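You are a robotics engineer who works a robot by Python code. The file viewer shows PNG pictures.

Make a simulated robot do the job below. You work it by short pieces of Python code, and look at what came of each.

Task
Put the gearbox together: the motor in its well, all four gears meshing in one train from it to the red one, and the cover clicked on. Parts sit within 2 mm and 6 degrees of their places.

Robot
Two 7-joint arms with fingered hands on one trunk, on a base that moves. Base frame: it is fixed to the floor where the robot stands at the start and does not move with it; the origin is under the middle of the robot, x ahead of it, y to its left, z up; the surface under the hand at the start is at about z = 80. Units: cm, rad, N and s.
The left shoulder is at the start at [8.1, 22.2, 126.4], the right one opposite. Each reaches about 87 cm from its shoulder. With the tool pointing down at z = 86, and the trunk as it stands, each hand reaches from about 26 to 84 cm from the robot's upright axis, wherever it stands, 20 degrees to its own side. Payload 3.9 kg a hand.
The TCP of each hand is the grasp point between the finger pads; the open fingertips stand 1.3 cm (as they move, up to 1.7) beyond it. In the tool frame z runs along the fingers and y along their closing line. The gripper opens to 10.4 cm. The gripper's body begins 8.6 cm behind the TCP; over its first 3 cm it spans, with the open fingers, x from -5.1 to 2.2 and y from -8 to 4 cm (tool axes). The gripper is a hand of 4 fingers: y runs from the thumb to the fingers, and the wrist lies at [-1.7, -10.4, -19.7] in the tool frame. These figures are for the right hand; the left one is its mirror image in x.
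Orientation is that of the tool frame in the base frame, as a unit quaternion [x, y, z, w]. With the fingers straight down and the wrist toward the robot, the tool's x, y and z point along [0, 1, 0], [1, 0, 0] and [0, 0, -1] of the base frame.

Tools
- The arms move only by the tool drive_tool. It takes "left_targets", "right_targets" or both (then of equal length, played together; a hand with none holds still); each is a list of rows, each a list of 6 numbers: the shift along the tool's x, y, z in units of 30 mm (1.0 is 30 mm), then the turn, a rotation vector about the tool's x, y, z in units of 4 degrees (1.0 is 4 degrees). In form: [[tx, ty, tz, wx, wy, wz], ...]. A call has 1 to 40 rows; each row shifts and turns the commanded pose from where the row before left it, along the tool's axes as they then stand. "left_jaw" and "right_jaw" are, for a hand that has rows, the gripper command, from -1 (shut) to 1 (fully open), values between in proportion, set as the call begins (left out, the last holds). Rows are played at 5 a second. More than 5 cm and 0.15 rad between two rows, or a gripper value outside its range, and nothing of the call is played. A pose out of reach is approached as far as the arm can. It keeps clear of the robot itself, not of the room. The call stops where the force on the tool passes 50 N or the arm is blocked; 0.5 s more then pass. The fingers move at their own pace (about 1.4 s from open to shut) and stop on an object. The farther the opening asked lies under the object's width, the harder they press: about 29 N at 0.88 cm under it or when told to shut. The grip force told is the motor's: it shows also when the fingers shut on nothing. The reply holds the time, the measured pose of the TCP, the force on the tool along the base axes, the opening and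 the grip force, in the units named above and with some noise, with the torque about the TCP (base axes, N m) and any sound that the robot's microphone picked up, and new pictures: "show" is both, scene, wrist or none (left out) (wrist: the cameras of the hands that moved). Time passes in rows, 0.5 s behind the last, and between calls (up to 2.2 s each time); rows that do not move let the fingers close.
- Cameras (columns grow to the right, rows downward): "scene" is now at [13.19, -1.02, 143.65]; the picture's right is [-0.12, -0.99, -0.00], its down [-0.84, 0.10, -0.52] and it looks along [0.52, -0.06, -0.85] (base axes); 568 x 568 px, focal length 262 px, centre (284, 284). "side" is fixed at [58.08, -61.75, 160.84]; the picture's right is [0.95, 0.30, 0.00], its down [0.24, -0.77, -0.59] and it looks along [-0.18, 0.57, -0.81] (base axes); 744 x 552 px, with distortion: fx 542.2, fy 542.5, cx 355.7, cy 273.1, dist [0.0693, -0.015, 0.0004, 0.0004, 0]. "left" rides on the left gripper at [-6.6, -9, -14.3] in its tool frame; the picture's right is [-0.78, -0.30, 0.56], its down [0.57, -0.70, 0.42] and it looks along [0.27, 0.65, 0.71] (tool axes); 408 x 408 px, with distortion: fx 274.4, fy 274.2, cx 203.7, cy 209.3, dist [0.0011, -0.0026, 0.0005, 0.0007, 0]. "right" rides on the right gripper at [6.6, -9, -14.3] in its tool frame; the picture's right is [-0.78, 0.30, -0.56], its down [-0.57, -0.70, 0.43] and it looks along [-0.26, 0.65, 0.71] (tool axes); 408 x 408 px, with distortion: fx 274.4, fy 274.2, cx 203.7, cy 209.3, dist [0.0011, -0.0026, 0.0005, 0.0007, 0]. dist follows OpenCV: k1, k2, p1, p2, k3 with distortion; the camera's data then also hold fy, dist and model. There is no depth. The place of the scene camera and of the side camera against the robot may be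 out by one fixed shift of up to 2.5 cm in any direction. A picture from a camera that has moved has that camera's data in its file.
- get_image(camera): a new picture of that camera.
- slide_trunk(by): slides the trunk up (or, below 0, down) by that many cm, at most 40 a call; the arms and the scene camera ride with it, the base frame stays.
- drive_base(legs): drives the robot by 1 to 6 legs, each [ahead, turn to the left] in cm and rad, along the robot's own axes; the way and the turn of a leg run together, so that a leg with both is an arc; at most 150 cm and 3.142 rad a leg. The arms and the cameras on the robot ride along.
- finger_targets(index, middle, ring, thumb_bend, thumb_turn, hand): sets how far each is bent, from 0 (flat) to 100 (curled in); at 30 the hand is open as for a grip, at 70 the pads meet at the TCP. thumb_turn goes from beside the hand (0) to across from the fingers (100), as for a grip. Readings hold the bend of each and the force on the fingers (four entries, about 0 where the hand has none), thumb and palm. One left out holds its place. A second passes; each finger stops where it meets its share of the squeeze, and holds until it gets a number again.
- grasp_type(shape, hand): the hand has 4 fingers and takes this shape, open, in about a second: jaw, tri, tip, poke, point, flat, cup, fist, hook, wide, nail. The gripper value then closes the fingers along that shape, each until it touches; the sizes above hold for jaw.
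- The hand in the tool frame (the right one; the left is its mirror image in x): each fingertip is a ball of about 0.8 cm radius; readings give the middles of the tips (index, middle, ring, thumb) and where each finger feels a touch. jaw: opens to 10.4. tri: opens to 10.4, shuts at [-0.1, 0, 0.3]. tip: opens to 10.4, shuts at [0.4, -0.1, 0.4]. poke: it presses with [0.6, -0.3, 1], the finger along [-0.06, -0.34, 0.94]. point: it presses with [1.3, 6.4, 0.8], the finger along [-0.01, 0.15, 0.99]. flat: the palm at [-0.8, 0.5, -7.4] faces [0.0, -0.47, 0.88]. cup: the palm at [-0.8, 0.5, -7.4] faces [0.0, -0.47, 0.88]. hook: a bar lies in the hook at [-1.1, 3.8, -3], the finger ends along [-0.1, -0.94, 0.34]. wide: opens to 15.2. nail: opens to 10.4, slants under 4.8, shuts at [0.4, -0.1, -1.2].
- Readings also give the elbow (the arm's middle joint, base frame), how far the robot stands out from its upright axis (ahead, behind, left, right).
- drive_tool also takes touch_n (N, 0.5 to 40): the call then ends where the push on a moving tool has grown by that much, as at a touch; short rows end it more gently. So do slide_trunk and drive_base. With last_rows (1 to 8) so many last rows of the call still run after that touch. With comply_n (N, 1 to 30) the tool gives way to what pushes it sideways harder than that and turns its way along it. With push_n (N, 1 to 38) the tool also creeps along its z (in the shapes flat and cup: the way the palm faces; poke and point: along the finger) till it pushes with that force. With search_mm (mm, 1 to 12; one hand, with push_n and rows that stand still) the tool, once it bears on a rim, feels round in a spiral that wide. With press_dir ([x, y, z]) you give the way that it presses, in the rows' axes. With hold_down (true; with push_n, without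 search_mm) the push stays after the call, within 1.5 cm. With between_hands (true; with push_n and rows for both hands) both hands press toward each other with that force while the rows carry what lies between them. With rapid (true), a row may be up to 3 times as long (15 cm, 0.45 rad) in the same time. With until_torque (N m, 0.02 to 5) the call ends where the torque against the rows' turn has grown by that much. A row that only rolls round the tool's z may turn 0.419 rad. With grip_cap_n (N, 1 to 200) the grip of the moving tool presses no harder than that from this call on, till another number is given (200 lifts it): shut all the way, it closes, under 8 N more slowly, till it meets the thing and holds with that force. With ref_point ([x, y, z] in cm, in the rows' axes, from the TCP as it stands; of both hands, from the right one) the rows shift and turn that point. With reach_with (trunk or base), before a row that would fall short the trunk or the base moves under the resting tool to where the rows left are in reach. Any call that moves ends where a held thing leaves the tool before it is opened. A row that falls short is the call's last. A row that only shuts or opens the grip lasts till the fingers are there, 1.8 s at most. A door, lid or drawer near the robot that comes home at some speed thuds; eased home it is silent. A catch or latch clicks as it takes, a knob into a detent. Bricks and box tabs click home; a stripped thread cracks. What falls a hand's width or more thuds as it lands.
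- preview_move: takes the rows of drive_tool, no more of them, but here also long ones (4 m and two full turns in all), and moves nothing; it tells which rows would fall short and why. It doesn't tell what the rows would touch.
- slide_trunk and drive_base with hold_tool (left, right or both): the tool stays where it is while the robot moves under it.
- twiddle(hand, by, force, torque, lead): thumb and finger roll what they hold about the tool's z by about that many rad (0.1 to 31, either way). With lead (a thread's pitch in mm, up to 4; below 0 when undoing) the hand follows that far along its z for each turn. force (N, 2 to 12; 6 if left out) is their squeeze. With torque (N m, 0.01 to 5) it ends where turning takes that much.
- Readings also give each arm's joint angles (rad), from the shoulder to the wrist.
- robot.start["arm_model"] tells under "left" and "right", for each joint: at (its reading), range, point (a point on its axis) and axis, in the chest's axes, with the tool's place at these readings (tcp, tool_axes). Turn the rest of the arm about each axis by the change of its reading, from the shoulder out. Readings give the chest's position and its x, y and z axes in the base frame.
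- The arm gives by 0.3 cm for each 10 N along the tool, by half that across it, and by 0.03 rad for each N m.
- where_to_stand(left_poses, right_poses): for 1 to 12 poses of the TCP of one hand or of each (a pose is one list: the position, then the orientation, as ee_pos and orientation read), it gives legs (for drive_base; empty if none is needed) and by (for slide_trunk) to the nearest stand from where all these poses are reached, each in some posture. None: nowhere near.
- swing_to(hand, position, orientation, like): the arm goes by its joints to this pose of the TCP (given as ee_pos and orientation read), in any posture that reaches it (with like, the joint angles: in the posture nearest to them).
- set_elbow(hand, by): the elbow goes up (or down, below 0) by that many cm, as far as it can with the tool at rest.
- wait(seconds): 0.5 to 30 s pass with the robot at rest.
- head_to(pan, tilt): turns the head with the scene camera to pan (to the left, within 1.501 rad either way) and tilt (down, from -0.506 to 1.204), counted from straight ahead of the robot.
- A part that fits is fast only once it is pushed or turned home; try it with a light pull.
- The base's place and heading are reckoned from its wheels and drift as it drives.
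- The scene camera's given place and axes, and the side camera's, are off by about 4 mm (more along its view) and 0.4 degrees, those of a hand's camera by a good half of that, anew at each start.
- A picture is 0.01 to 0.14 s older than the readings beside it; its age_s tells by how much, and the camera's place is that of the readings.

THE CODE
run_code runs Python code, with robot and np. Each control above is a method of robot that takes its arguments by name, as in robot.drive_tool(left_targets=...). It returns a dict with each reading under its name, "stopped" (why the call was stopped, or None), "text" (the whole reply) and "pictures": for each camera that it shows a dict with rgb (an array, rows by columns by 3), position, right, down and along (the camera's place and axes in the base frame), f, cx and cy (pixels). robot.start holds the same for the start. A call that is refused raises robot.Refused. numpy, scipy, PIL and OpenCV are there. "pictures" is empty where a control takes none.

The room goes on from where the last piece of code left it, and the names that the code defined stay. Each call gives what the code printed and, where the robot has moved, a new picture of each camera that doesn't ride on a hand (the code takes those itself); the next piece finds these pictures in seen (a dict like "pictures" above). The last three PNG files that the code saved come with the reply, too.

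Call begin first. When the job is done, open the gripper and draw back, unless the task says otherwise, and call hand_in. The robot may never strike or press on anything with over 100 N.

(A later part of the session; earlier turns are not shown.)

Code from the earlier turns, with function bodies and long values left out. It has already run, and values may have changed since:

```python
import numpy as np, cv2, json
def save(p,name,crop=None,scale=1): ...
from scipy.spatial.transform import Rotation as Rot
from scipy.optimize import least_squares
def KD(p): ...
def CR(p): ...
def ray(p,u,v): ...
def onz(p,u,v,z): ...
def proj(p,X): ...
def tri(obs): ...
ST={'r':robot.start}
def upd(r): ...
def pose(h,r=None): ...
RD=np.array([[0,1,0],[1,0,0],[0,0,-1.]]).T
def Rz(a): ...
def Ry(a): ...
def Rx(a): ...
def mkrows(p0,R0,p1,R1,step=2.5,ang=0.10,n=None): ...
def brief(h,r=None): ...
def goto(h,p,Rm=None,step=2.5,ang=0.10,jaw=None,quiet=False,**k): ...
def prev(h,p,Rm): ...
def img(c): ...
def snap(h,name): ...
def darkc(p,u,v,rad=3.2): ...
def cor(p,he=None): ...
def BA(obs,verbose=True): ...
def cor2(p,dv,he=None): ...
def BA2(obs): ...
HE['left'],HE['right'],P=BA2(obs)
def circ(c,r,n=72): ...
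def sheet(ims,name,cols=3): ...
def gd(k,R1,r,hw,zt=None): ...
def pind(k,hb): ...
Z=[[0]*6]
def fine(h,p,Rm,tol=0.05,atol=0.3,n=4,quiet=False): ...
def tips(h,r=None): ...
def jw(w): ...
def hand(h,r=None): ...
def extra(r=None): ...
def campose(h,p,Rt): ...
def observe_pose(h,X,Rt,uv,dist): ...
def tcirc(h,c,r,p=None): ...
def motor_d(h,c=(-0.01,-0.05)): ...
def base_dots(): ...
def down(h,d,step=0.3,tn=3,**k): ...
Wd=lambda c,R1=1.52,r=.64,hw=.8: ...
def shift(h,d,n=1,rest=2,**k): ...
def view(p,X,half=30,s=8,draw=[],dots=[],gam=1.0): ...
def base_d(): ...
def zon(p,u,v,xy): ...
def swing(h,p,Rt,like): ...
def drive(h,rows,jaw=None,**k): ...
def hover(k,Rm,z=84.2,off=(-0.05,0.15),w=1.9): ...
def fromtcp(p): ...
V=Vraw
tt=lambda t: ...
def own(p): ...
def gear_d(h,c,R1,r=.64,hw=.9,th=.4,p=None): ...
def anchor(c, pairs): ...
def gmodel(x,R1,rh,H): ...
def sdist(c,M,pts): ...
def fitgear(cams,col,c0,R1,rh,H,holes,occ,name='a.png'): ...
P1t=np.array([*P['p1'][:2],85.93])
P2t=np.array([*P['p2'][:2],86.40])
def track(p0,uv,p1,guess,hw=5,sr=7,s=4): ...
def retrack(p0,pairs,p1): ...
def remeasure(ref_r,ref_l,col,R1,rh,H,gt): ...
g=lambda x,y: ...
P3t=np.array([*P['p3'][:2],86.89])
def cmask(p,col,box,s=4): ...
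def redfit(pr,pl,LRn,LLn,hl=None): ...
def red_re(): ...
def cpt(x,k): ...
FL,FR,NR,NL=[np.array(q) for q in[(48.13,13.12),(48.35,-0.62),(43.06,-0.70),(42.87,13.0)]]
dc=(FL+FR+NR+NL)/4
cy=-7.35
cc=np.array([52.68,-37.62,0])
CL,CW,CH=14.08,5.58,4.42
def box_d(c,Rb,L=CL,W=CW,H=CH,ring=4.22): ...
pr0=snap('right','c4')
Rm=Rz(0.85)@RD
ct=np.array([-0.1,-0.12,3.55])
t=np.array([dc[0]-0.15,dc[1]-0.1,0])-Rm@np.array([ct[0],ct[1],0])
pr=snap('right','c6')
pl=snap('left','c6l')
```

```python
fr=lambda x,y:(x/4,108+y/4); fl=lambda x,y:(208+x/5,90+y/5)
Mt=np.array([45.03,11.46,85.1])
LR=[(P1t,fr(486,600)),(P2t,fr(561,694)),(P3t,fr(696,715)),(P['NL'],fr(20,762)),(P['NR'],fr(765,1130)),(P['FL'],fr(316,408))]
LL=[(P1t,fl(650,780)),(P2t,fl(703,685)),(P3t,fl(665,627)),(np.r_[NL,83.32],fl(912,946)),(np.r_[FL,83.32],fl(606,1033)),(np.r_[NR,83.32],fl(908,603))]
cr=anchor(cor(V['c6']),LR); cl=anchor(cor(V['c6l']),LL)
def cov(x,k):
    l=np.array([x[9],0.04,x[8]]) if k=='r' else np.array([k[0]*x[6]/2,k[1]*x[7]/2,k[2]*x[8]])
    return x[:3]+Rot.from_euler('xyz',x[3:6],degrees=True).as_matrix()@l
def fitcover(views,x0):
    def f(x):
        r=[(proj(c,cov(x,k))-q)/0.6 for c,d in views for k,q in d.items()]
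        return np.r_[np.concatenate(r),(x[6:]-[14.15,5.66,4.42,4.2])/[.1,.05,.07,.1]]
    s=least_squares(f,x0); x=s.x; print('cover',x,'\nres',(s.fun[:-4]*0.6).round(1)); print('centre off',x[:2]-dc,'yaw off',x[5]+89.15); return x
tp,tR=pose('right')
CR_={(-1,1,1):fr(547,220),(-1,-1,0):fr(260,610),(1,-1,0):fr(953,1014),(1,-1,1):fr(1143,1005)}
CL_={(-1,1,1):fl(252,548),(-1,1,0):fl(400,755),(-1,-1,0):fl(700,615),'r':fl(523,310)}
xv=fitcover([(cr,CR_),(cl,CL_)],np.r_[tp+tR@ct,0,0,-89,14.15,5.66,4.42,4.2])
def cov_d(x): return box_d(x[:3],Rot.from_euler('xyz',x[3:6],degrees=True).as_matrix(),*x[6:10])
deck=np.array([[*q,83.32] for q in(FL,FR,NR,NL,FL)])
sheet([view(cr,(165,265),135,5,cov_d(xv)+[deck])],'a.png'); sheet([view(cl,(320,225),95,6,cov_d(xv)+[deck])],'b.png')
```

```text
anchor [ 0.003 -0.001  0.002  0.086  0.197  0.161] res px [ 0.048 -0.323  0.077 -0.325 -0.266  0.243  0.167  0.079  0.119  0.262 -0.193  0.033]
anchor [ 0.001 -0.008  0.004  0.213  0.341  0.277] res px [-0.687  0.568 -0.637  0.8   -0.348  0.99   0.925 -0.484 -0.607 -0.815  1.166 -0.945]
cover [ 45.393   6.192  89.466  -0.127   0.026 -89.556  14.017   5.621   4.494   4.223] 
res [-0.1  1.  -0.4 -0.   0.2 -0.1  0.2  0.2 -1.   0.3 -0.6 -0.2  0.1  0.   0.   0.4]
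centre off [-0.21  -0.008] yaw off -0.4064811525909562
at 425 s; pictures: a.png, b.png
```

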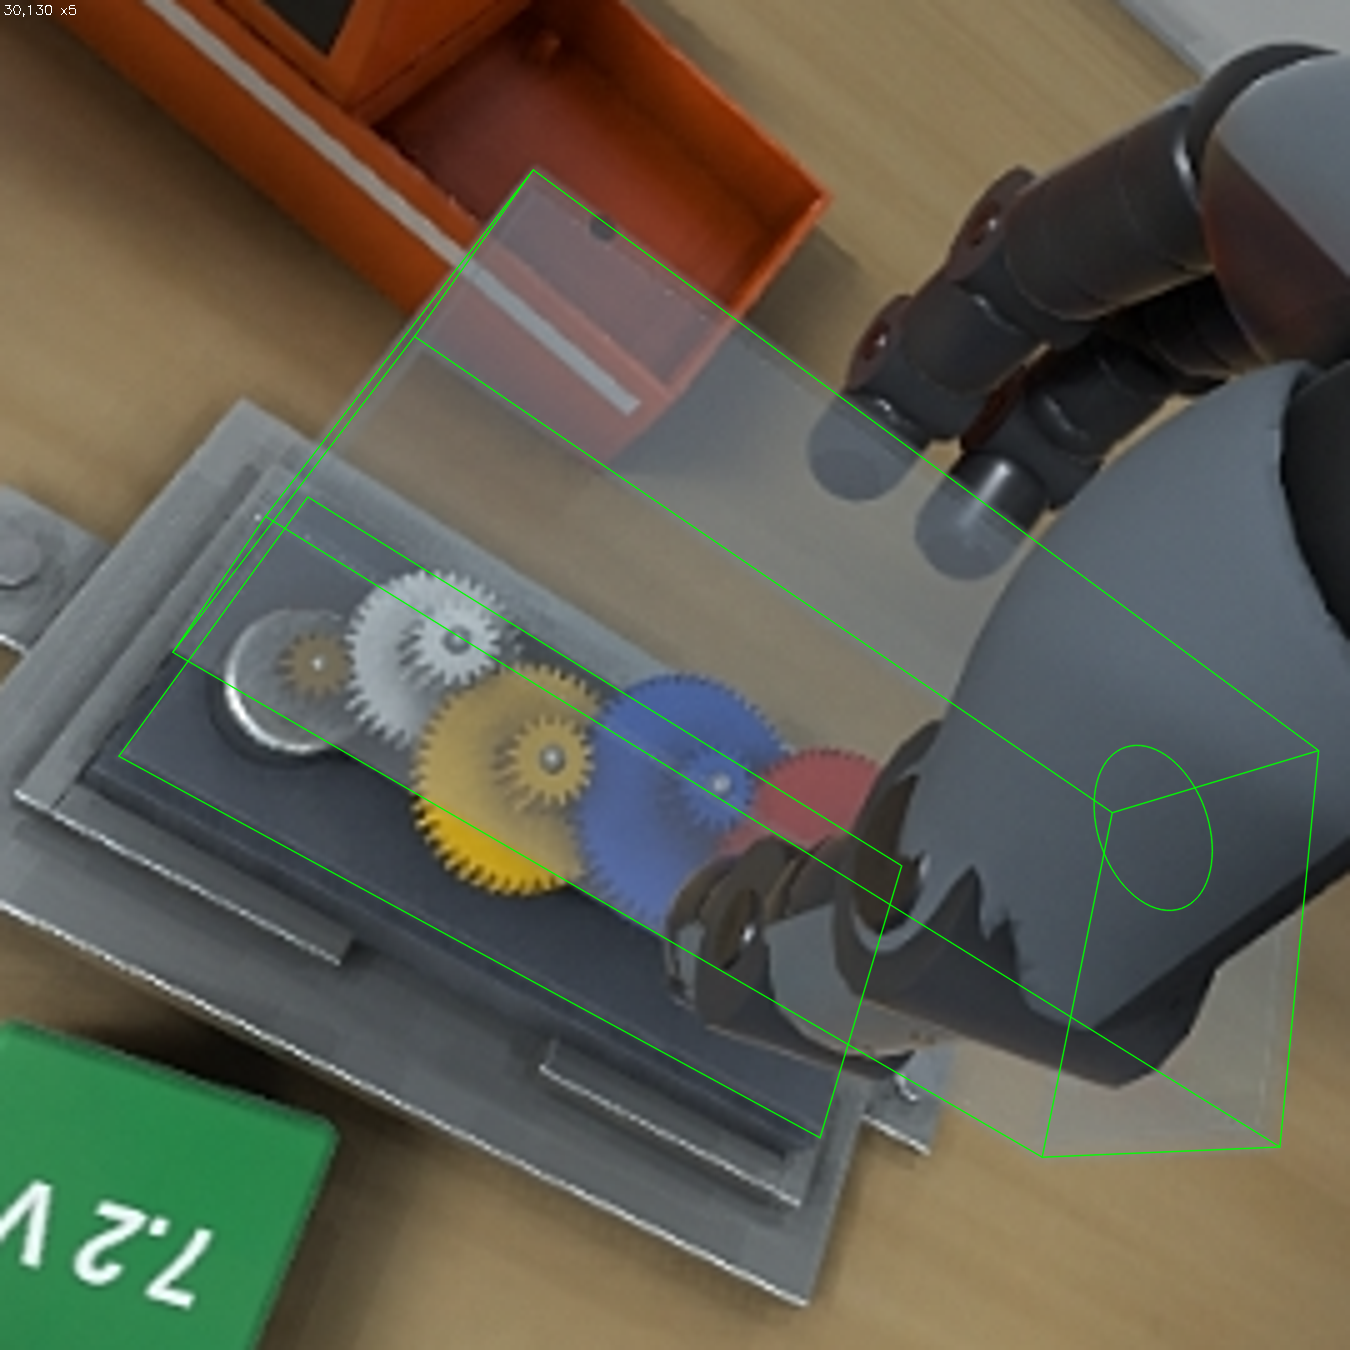

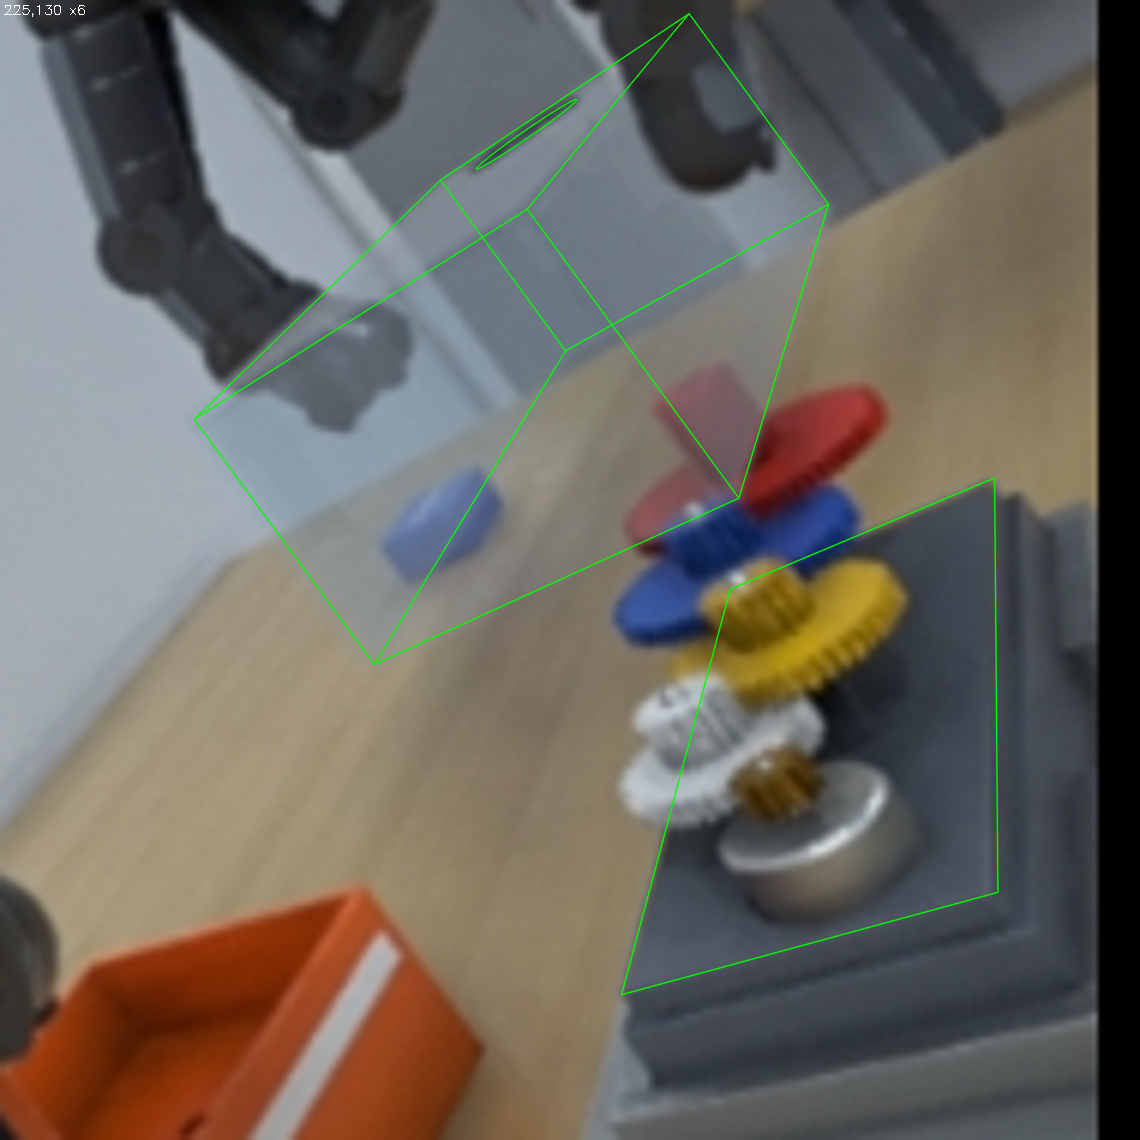

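```python
Rcov=Rot.from_euler('xyz',xv[3:6],degrees=True).as_matrix()
CIN=(CR(cr)@(xv[:3]-cr['position']),CR(cr)@Rcov)   # cover in the right camera's frame
DC=np.array([45.71,6.30]); DY=-89.0
def cover_re(hw=5):
    pr=snap('right','t1'); pl=snap('left','t2')
    c=anchor(cor(pr),retrack(V['c6'],LR,pr)); 
    pos=c['position']+CR(c).T@CIN[0]; Rb=CR(c).T@CIN[1]; e=Rot.from_matrix(Rb).as_euler('xyz',degrees=True)
    x=np.r_[pos,e,xv[6:]]; print('cover',x[:6],'off',pos[:2]-DC,e[2]-DY); brief('right'); hand('right')
    LLn=[(Xl if i<3 else Xl+[0.09,0.03,-0.12],q) for i,(Xl,q) in enumerate(LL)]
    c2=anchor(cor(pl),retrack(V['c6l'],LLn,pl))
    sheet([view(c,(165,265),135,5,cov_d(x))],'a.png'); sheet([view(c2,(338,240),70,8,cov_d(x),gam=.8),view(c2,(338,240),70,8,gam=.8)],'b.png')
    return x,c,c2
tp,tR=pose('right')
goto('right',tp+[0.3,0.1,-1.2],Rz(0.5)@tR,step=0.3,touch_n=2)
r=down('right',1.4,step=0.2,tn=2)
x,c,c2=cover_re()
```

```text
right p [45.84  6.46 91.49] rpy [-0.1 -0.1  1.3] F [0.1, 0.7, -0.1] w 5.07 g 11.0 stop None t 426.3
right p [45.64  6.41 90.09] rpy [-0.2 -0.1  1.3] F [0.4, -0.4, 0.2] w 5.15 g 10.8 stop None t 428.0
  track [135.12 251.55] 0.93
  track [155.93 277.74] 0.91
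  track [192.33 283.62] 0.9
  track [  7.63 294.82] 0.96
  track [208.11 397.45] 0.91
  track [ 87.59 200.97] 0.99
anchor [0.005 0.001 0.002 0.096 0.189 0.251] res px [ 0.219 -0.271  0.138 -0.61  -0.336  0.404  0.103  0.146  0.065  0.257 -0.234  0.048]
cover [ 45.642   6.438  86.827  -0.145   0.077 -89.006] off [-0.068  0.138] -0.0057900911794916965
right p [45.65  6.41 90.13] rpy [-0.1 -0.1  1.3] F [-0.3, -0.5, -0.8] w 5.15 g 10.8 stop None t 429.4
  tips [[0.95, 3.38, 0.42], [-1.11, 3.34, 0.41], [-2.94, -0.42, -6.39], [0.08, -3.6, 0.32]] ff [4.9, 6.1, 0.1, 0.0, 10.8, 0.0] w 5.15 g 10.8 meanF [0.0, 0.04, -0.43] T [-0.02, -0.01, -0.01]
  track [337.98 245.99] 0.98
  track [348.58 226.99] 0.98
  track [340.98 215.64] 0.89
  track [390.37 279.19] 0.99
  track [329.18 296.59] 1.0
  track [389.57 210.59] 1.0
anchor [-0.001 -0.006 -0.001  0.109  0.508  0.263] res px [-0.487 -0.075 -0.583  0.228 -0.263  0.307  0.531  0.049 -0.253 -0.199  0.886 -0.31 ]
at 429 s; pictures: scene, side, a.png
```

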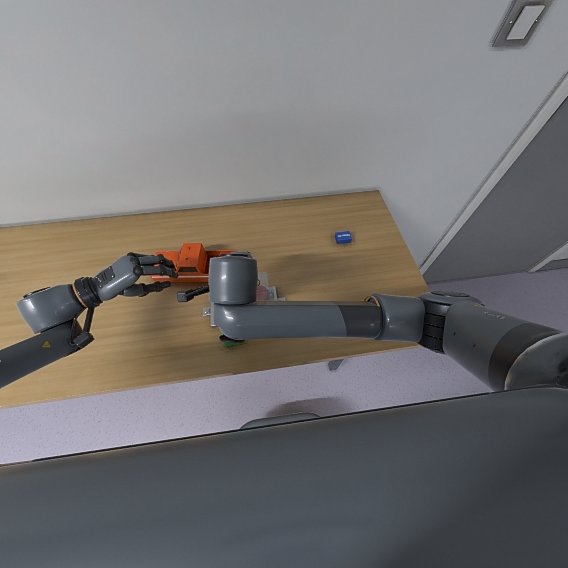

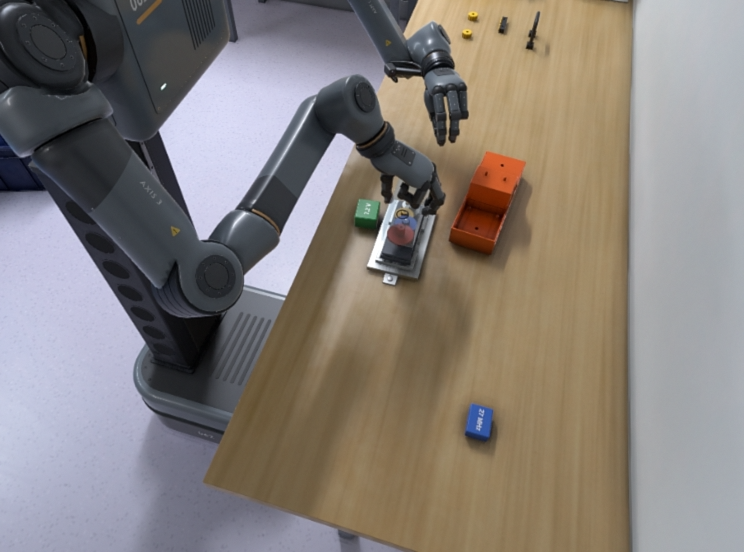

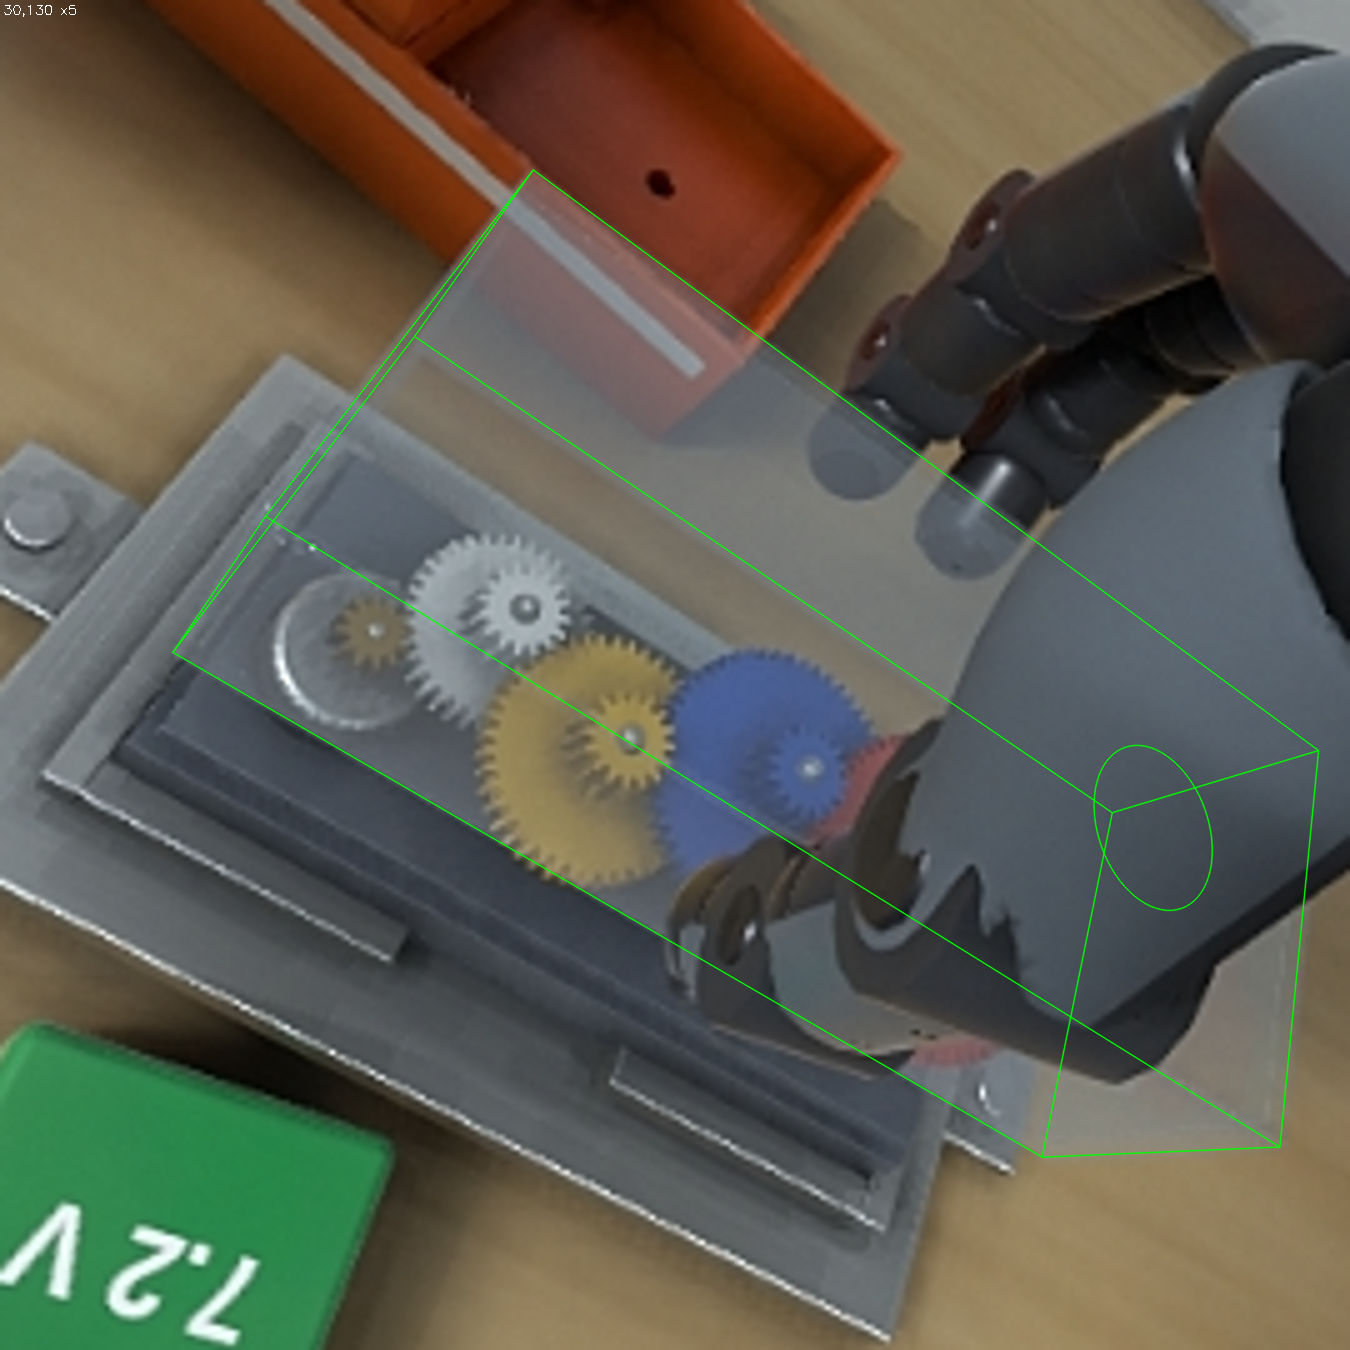

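```python
shift('right',[0.07,-0.14,-0.1],2)
r=down('right',1.5,step=0.1,tn=2); extra()
if not r['stopped']: r=down('right',1.1,step=0.12,tn=2); extra()
x,c,c2=cover_re()
sheet([view(c2,(338,240),70,8,cov_d(x),gam=.8),view(c2,(338,240),70,8,gam=.8)],'c.png')
```

```text
right p [45.73  6.35 89.99] rpy [-0.1 -0.1  1.3] F [-0.6, 0.0, -0.3] w 5.13 g 11.3 stop None t 430.4
right p [45.89  6.22 88.44] rpy [-0.2 -0.1  1.3] F [-0.6, -0.5, -0.6] w 5.13 g 11.3 stop None t 433.7
  > right_touch: [[0.97, 2.72, 0.34], [-1.03, 2.66, 0.42], -, [-0.03, -3.0, 0.24]]
right p [45.73  6.21 87.36] rpy [-0.1 -0.1  1.3] F [0.1, 0.7, -1.1] w 5.19 g 10.8 stop None t 436.0
  > right_touch: [[1.06, 2.62, 0.4], [-1.15, 2.69, 0.46], -, [0.01, -2.98, 0.29]]
  track [148.31 236.84] 0.81
  track [172.11 265.42] 0.87
  track [210.81 272.51] 0.56
  track [  6.4  284.01] 0.96
  track [225.78 398.34] 0.9
  track [ 93.5  185.02] 0.99
anchor [ 0.006 -0.     0.003 -0.051  0.212  0.145] res px [ 0.13  -0.172 -0.269 -0.345  0.206  0.305 -0.063  0.308 -0.062 -0.129]
cover [ 45.633   6.231  84.108  -0.197  -0.053 -89.066] off [-0.077 -0.069] -0.06561001567497726
right p [45.73  6.21 87.37] rpy [-0.1 -0.1  1.3] F [-1.3, -0.1, 0.3] w 5.19 g 11.4 stop None t 437.4
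  tips [[1.1, 3.34, 0.45], [-1.11, 3.34, 0.41], [-2.94, -0.42, -6.39], [-0.02, -3.63, 0.32]] ff [5.2, 5.8, 0.0, 0.0, 11.1, 0.0] w 5.19 g 11.4 meanF [0.37, 0.14, -0.23] T [-0.04, 0.01, 0.01]
  track [337.99 245.99] 0.98
  track [348.59 226.99] 0.97
  track [340.99 215.64] 0.91
  track [390.64 279.44] 0.96
  track [329.44 296.59] 0.98
  track [391.59 210.84] 0.78
anchor [ 0.     0.003 -0.004 -0.072  0.31   0.122] res px [-0.296 -0.126 -0.208  0.037  0.268  0.025  0.53   0.028 -0.434  0.03 ]
at 437 s; pictures: scene, side, a.png
```

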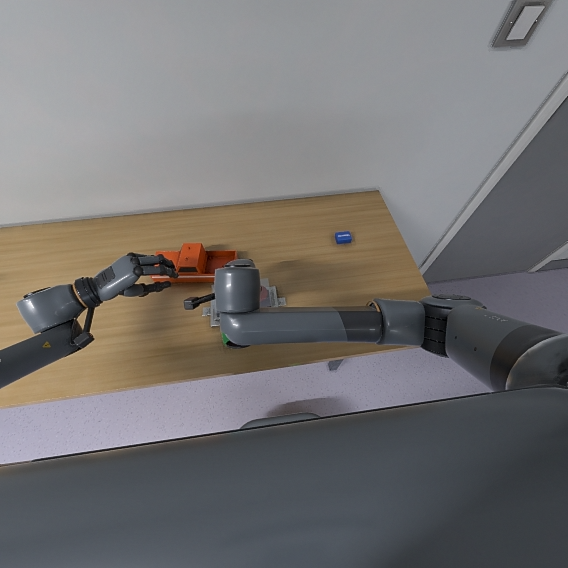

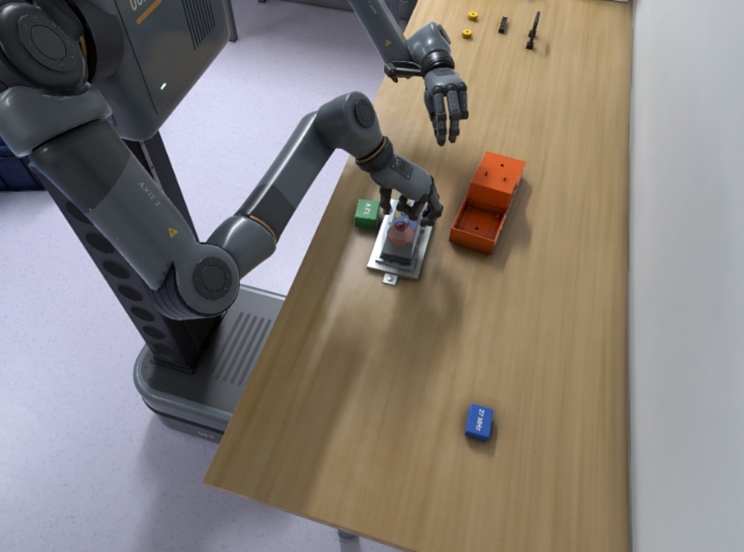

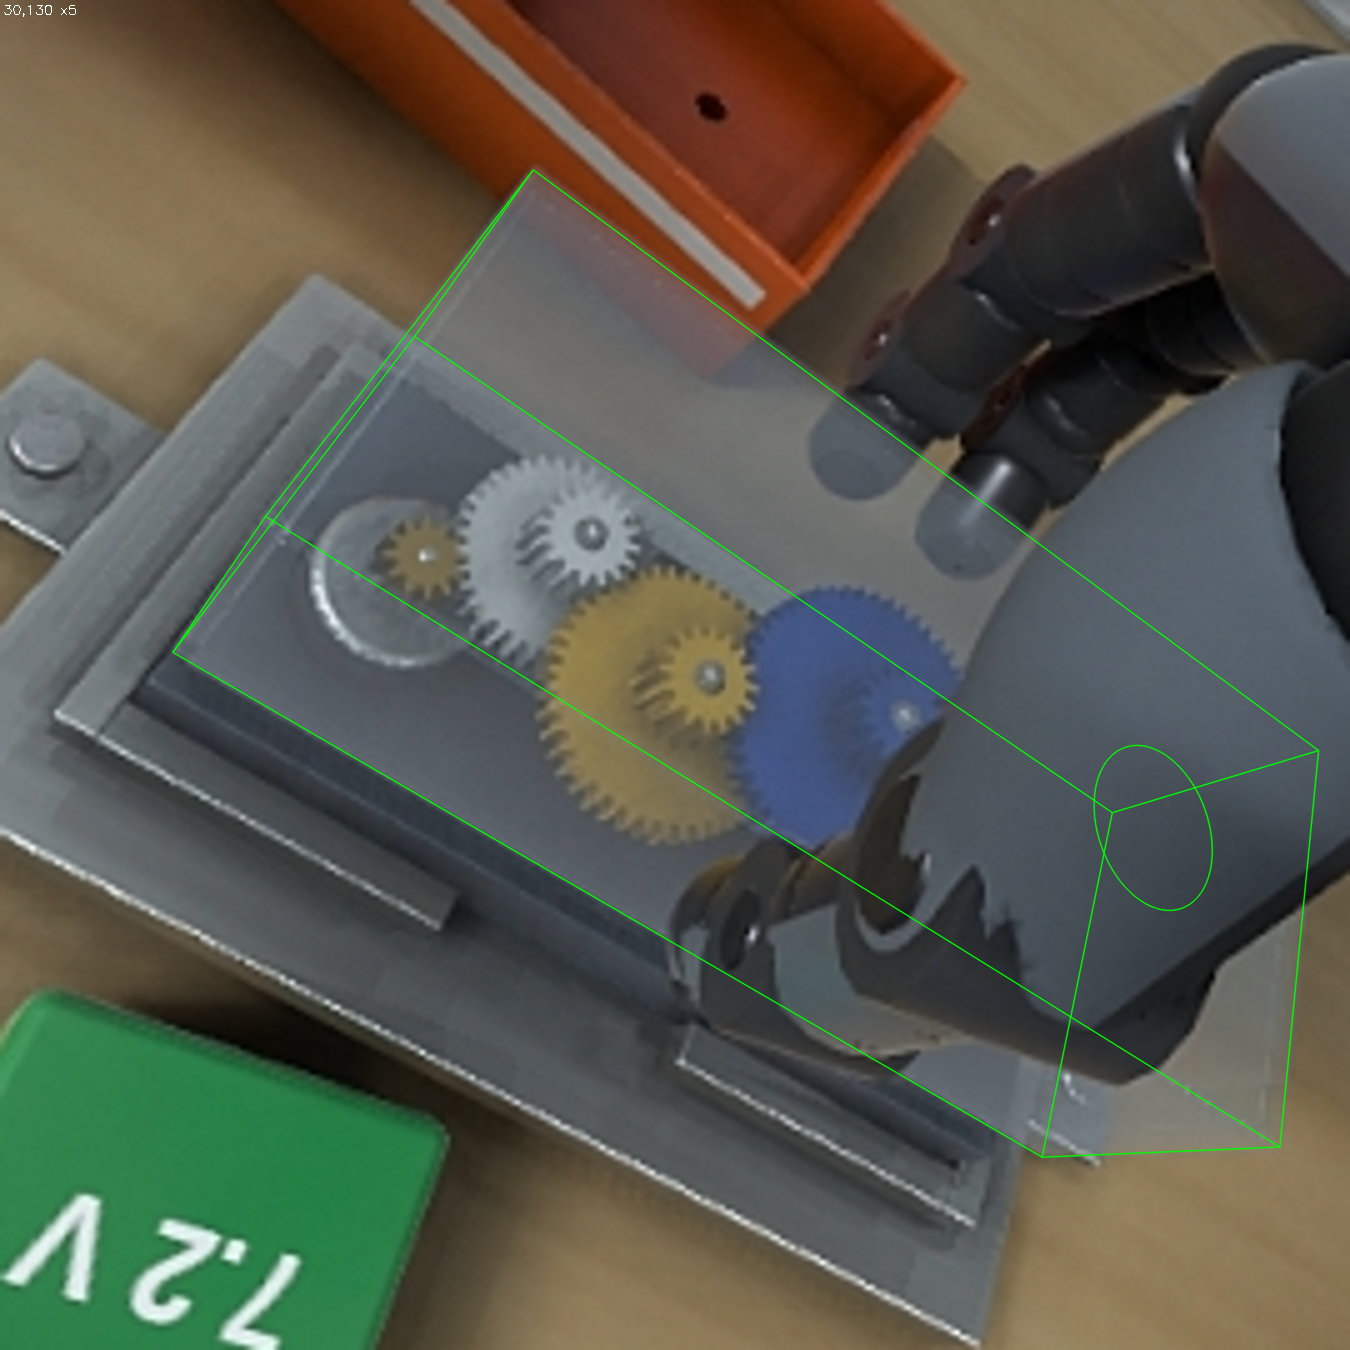

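```python
shift('right',[0.05,0.04,-0.1],2)
r=down('right',1.7,step=0.08,tn=2.5); extra()
x,c,c2=cover_re()
sheet([view(c2,(348,255),60,11,gam=.8)],'b.png')
```

```text
right p [45.85  6.16 87.36] rpy [-0.1 -0.1  1.3] F [-0.1, 0.1, -1.3] w 5.19 g 10.9 stop None t 438.4
right p [45.92  6.24 86.82] rpy [-0.2  0.   1.3] F [0.0, -0.1, 1.2] w 5.13 g 10.8 stop stopped in row 10 (right hand): the force on the tool changed by as much as was asked; the commanded pose now lies on the row's line, as far along as the tool got t 440.9
  > right_touch: [[0.97, 2.72, 0.34], [-1.02, 2.73, 0.39], -, [0.05, -3.05, 0.3]]
  > stopped in row 10 (right hand): the force on the tool changed by as much as was asked; the commanded pose now lies on the row's line, as far along as the tool got
  track [151.58 235.57] 0.78
  track [176.18 264.96] 0.83
  track [215.79 272.39] 0.6
  track [  5.26 283.9 ] 0.96
  track [230.55 401.22] 0.92
  track [ 94.75 182.34] 0.99
anchor [ 0.006 -0.002  0.004  0.04   0.216  0.16 ] res px [-0.15  -0.517  0.165  0.27  -0.059  0.304  0.012 -0.093]
cover [ 45.784   6.248  83.461  -0.293  -0.076 -89.064] off [ 0.074 -0.052] -0.06391239065227694
right p [45.92  6.24 86.82] rpy [-0.1 -0.1  1.3] F [-0.9, 0.3, 0.7] w 5.11 g 10.3 stop None t 442.3
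  tips [[1.1, 3.34, 0.45], [-1.11, 3.34, 0.41], [-2.94, -0.42, -6.39], [-0.01, -3.65, 0.31]] ff [5.4, 5.2, 0.0, 0.0, 10.9, 0.0] w 5.11 g 10.3 meanF [-0.55, 0.21, 0.6] T [0.04, 0.01, -0.01]
  track [337.9  246.03] 0.95
  track [348.5  227.29] 0.96
  track [340.66 215.94] 0.87
  track [390.27 279.48] 0.96
  track [329.36 297.37] 0.93
  track [394.51 212.88] 0.78
anchor [-0.002  0.004 -0.006 -0.083  0.292  0.093] res px [-0.424  0.126 -0.367  0.012  0.351  0.015  0.73   0.217 -0.455 -0.394]
at 442 s; pictures: scene, side, a.png, b.png
```

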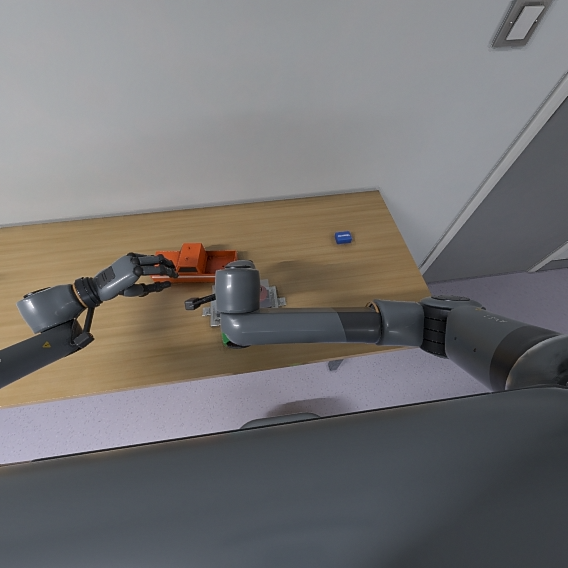

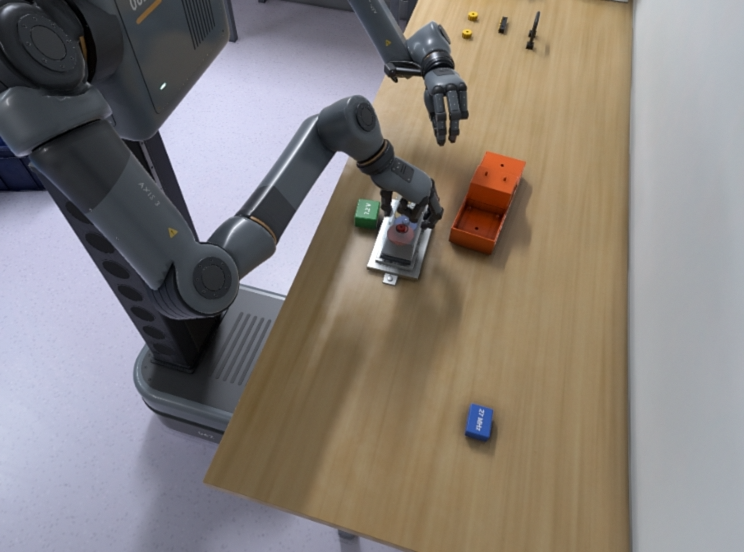

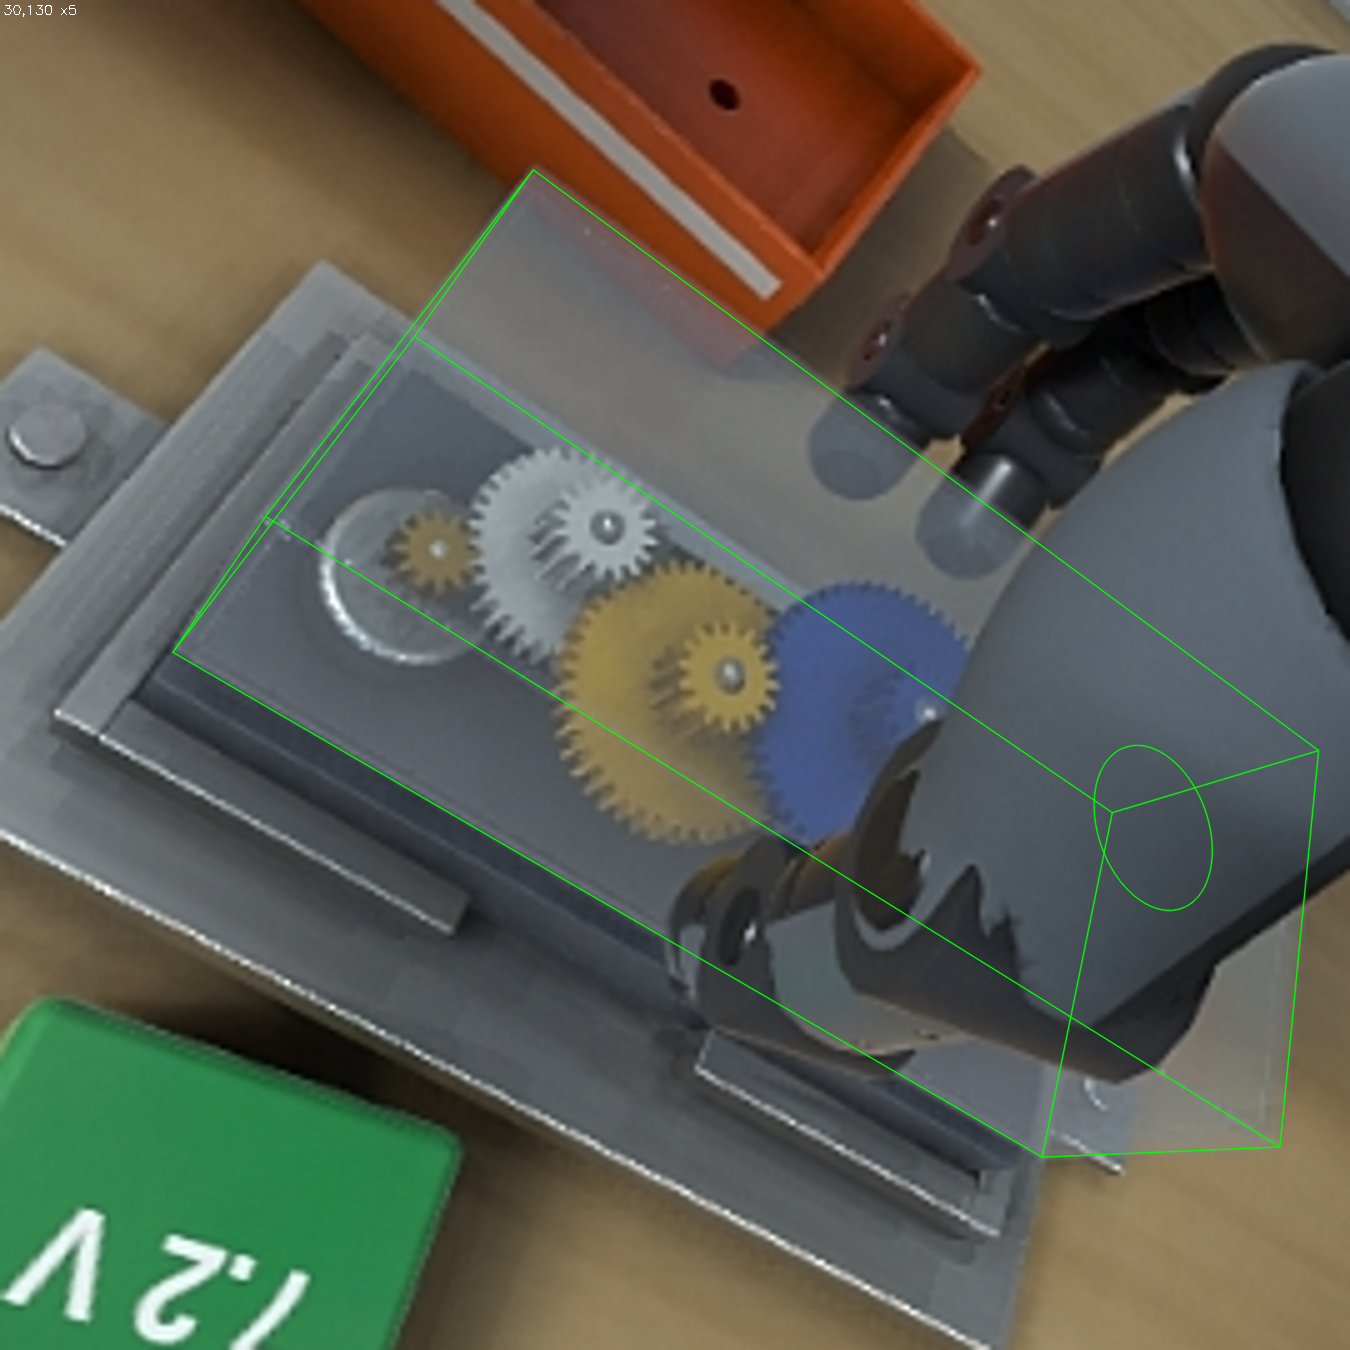

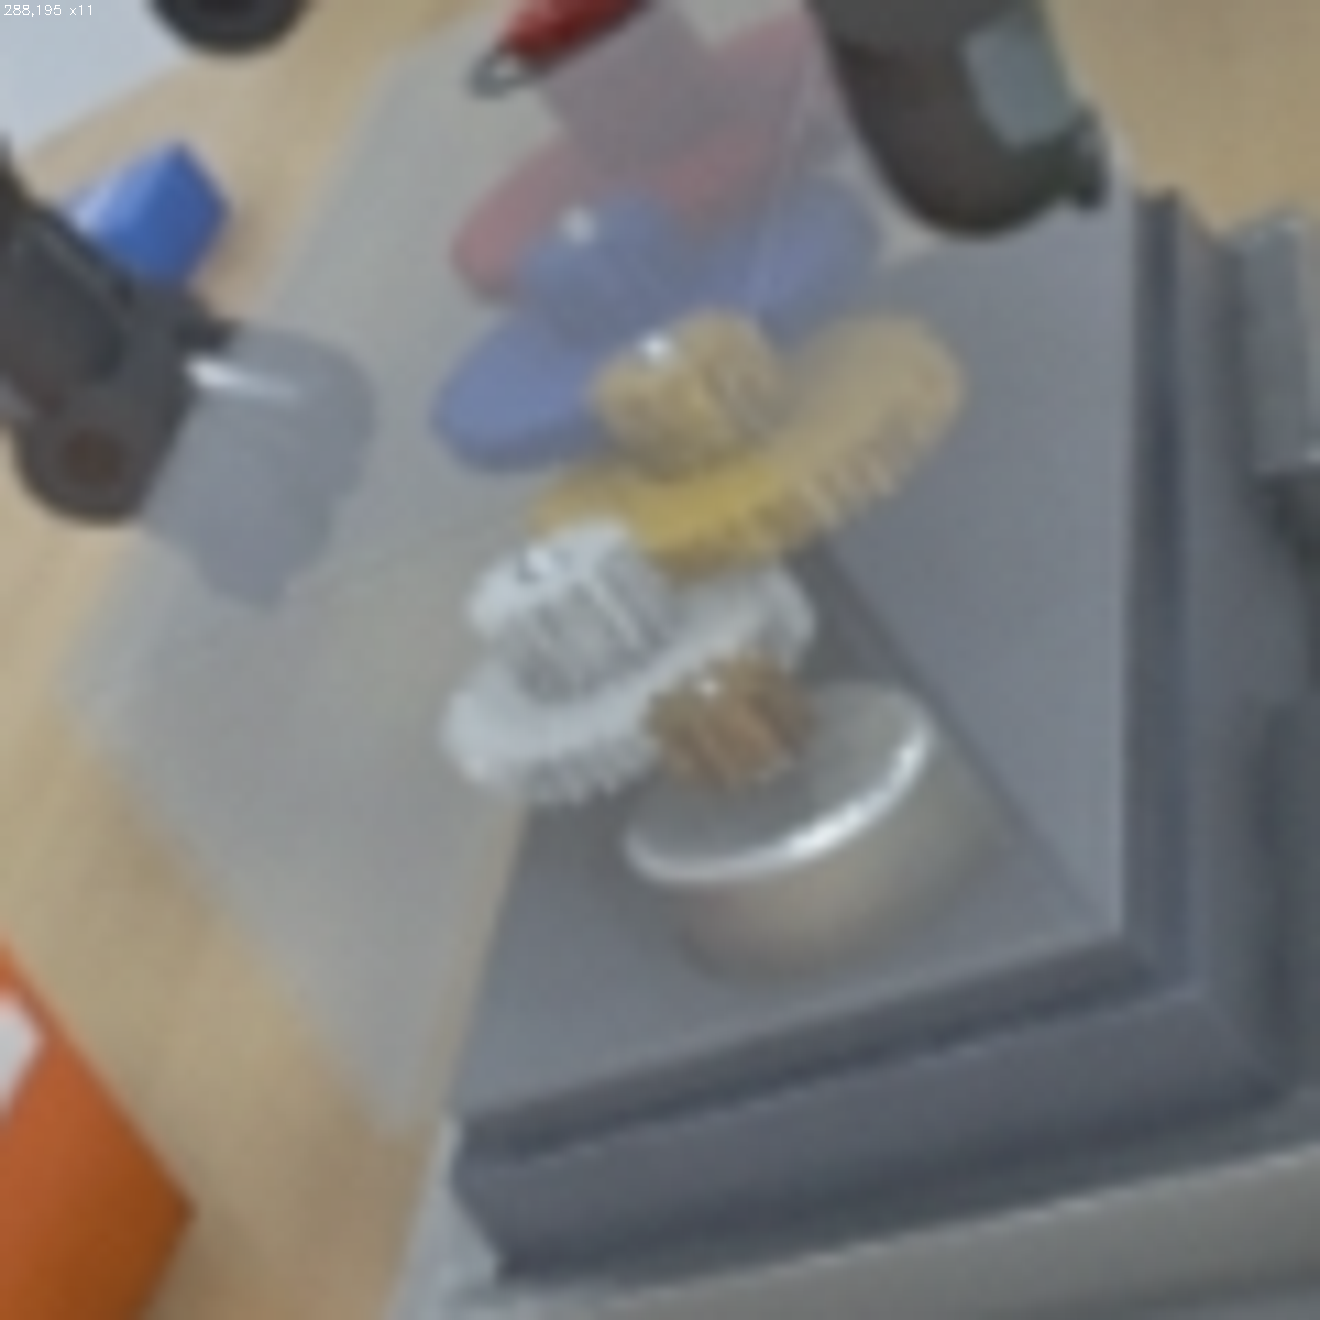

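```python
shift('right',[-0.2,0.03,0.03],3); hand('right')
r=down('right',0.9,step=0.07,tn=2.5); extra()
x,c,c2=cover_re()
sheet([view(c2,(348,255),60,11,gam=.8)],'b.png')
```

```text
right p [45.6   6.31 86.76] rpy [-0.1 -0.1  1.3] F [-0.7, 0.1, -1.0] w 5.08 g 10.9 stop None t 443.8
  tips [[1.1, 3.34, 0.45], [-1.11, 3.34, 0.41], [-2.94, -0.42, -6.39], [-0.13, -3.61, 0.2]] ff [5.4, 5.3, 0.0, 0.1, 10.8, 0.0] w 5.08 g 10.9 meanF [0.0, -0.23, -0.45] T [-0.01, 0.02, -0.01]
right p [45.69  6.29 86.33] rpy [-0.1 -0.2  1.3] F [-0.8, -0.2, 1.0] w 5.1 g 11.2 stop stopped in row 11 (right hand): the force on the tool changed by as much as was asked; the commanded pose now lies on the row's line, as far along as the tool got t 446.5
  > right_touch: [[1.0, 2.7, 0.27], [-1.08, 2.68, 0.41], -, [0.01, -2.94, 0.26]]
  > stopped in row 11 (right hand): the force on the tool changed by as much as was asked; the commanded pose now lies on the row's line, as far along as the tool got
  track [157.28 231.23] 0.78
  track [182.42 261.01] 0.77
  track [220.24 268.3 ] 0.36
  track [  9.58 280.28] 0.96
  track [236.08 399.44] 0.94
  track [ 98.68 179.14] 0.98
anchor [-0.    -0.003  0.     0.029  0.077  0.288] res px [ 0.163 -0.086  0.087  0.167 -0.282 -0.121]
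cover [ 45.572   6.328  83.01    0.191   0.042 -89.055] off [-0.138  0.028] -0.05507109975083324
right p [45.68  6.29 86.36] rpy [-0.1 -0.1  1.3] F [-0.3, -0.6, -0.1] w 5.14 g 10.8 stop None t 447.9
  tips [[1.1, 3.34, 0.45], [-1.11, 3.34, 0.41], [-2.94, -0.42, -6.39], [0.03, -3.59, 0.27]] ff [5.7, 5.4, 0.1, 0.1, 10.9, 0.0] w 5.14 g 10.8 meanF [-0.14, -0.42, 0.27] T [0.0, 0.0, 0.06]
  track [337.7  246.62] 0.94
  track [348.29 227.36] 0.94
  track [340.69 216.  ] 0.83
  track [397.35 285.59] 0.9
  track [329.16 296.98] 0.94
  track [389.04 210.67] 0.74
anchor [ 0.01  -0.014  0.004  0.736 -0.62   0.23 ] res px [ 0.764  0.391  1.143  0.07   0.92  -0.551 -2.28  -2.488  0.011  2.886]
at 448 s; pictures: scene, side, a.png, b.png
```

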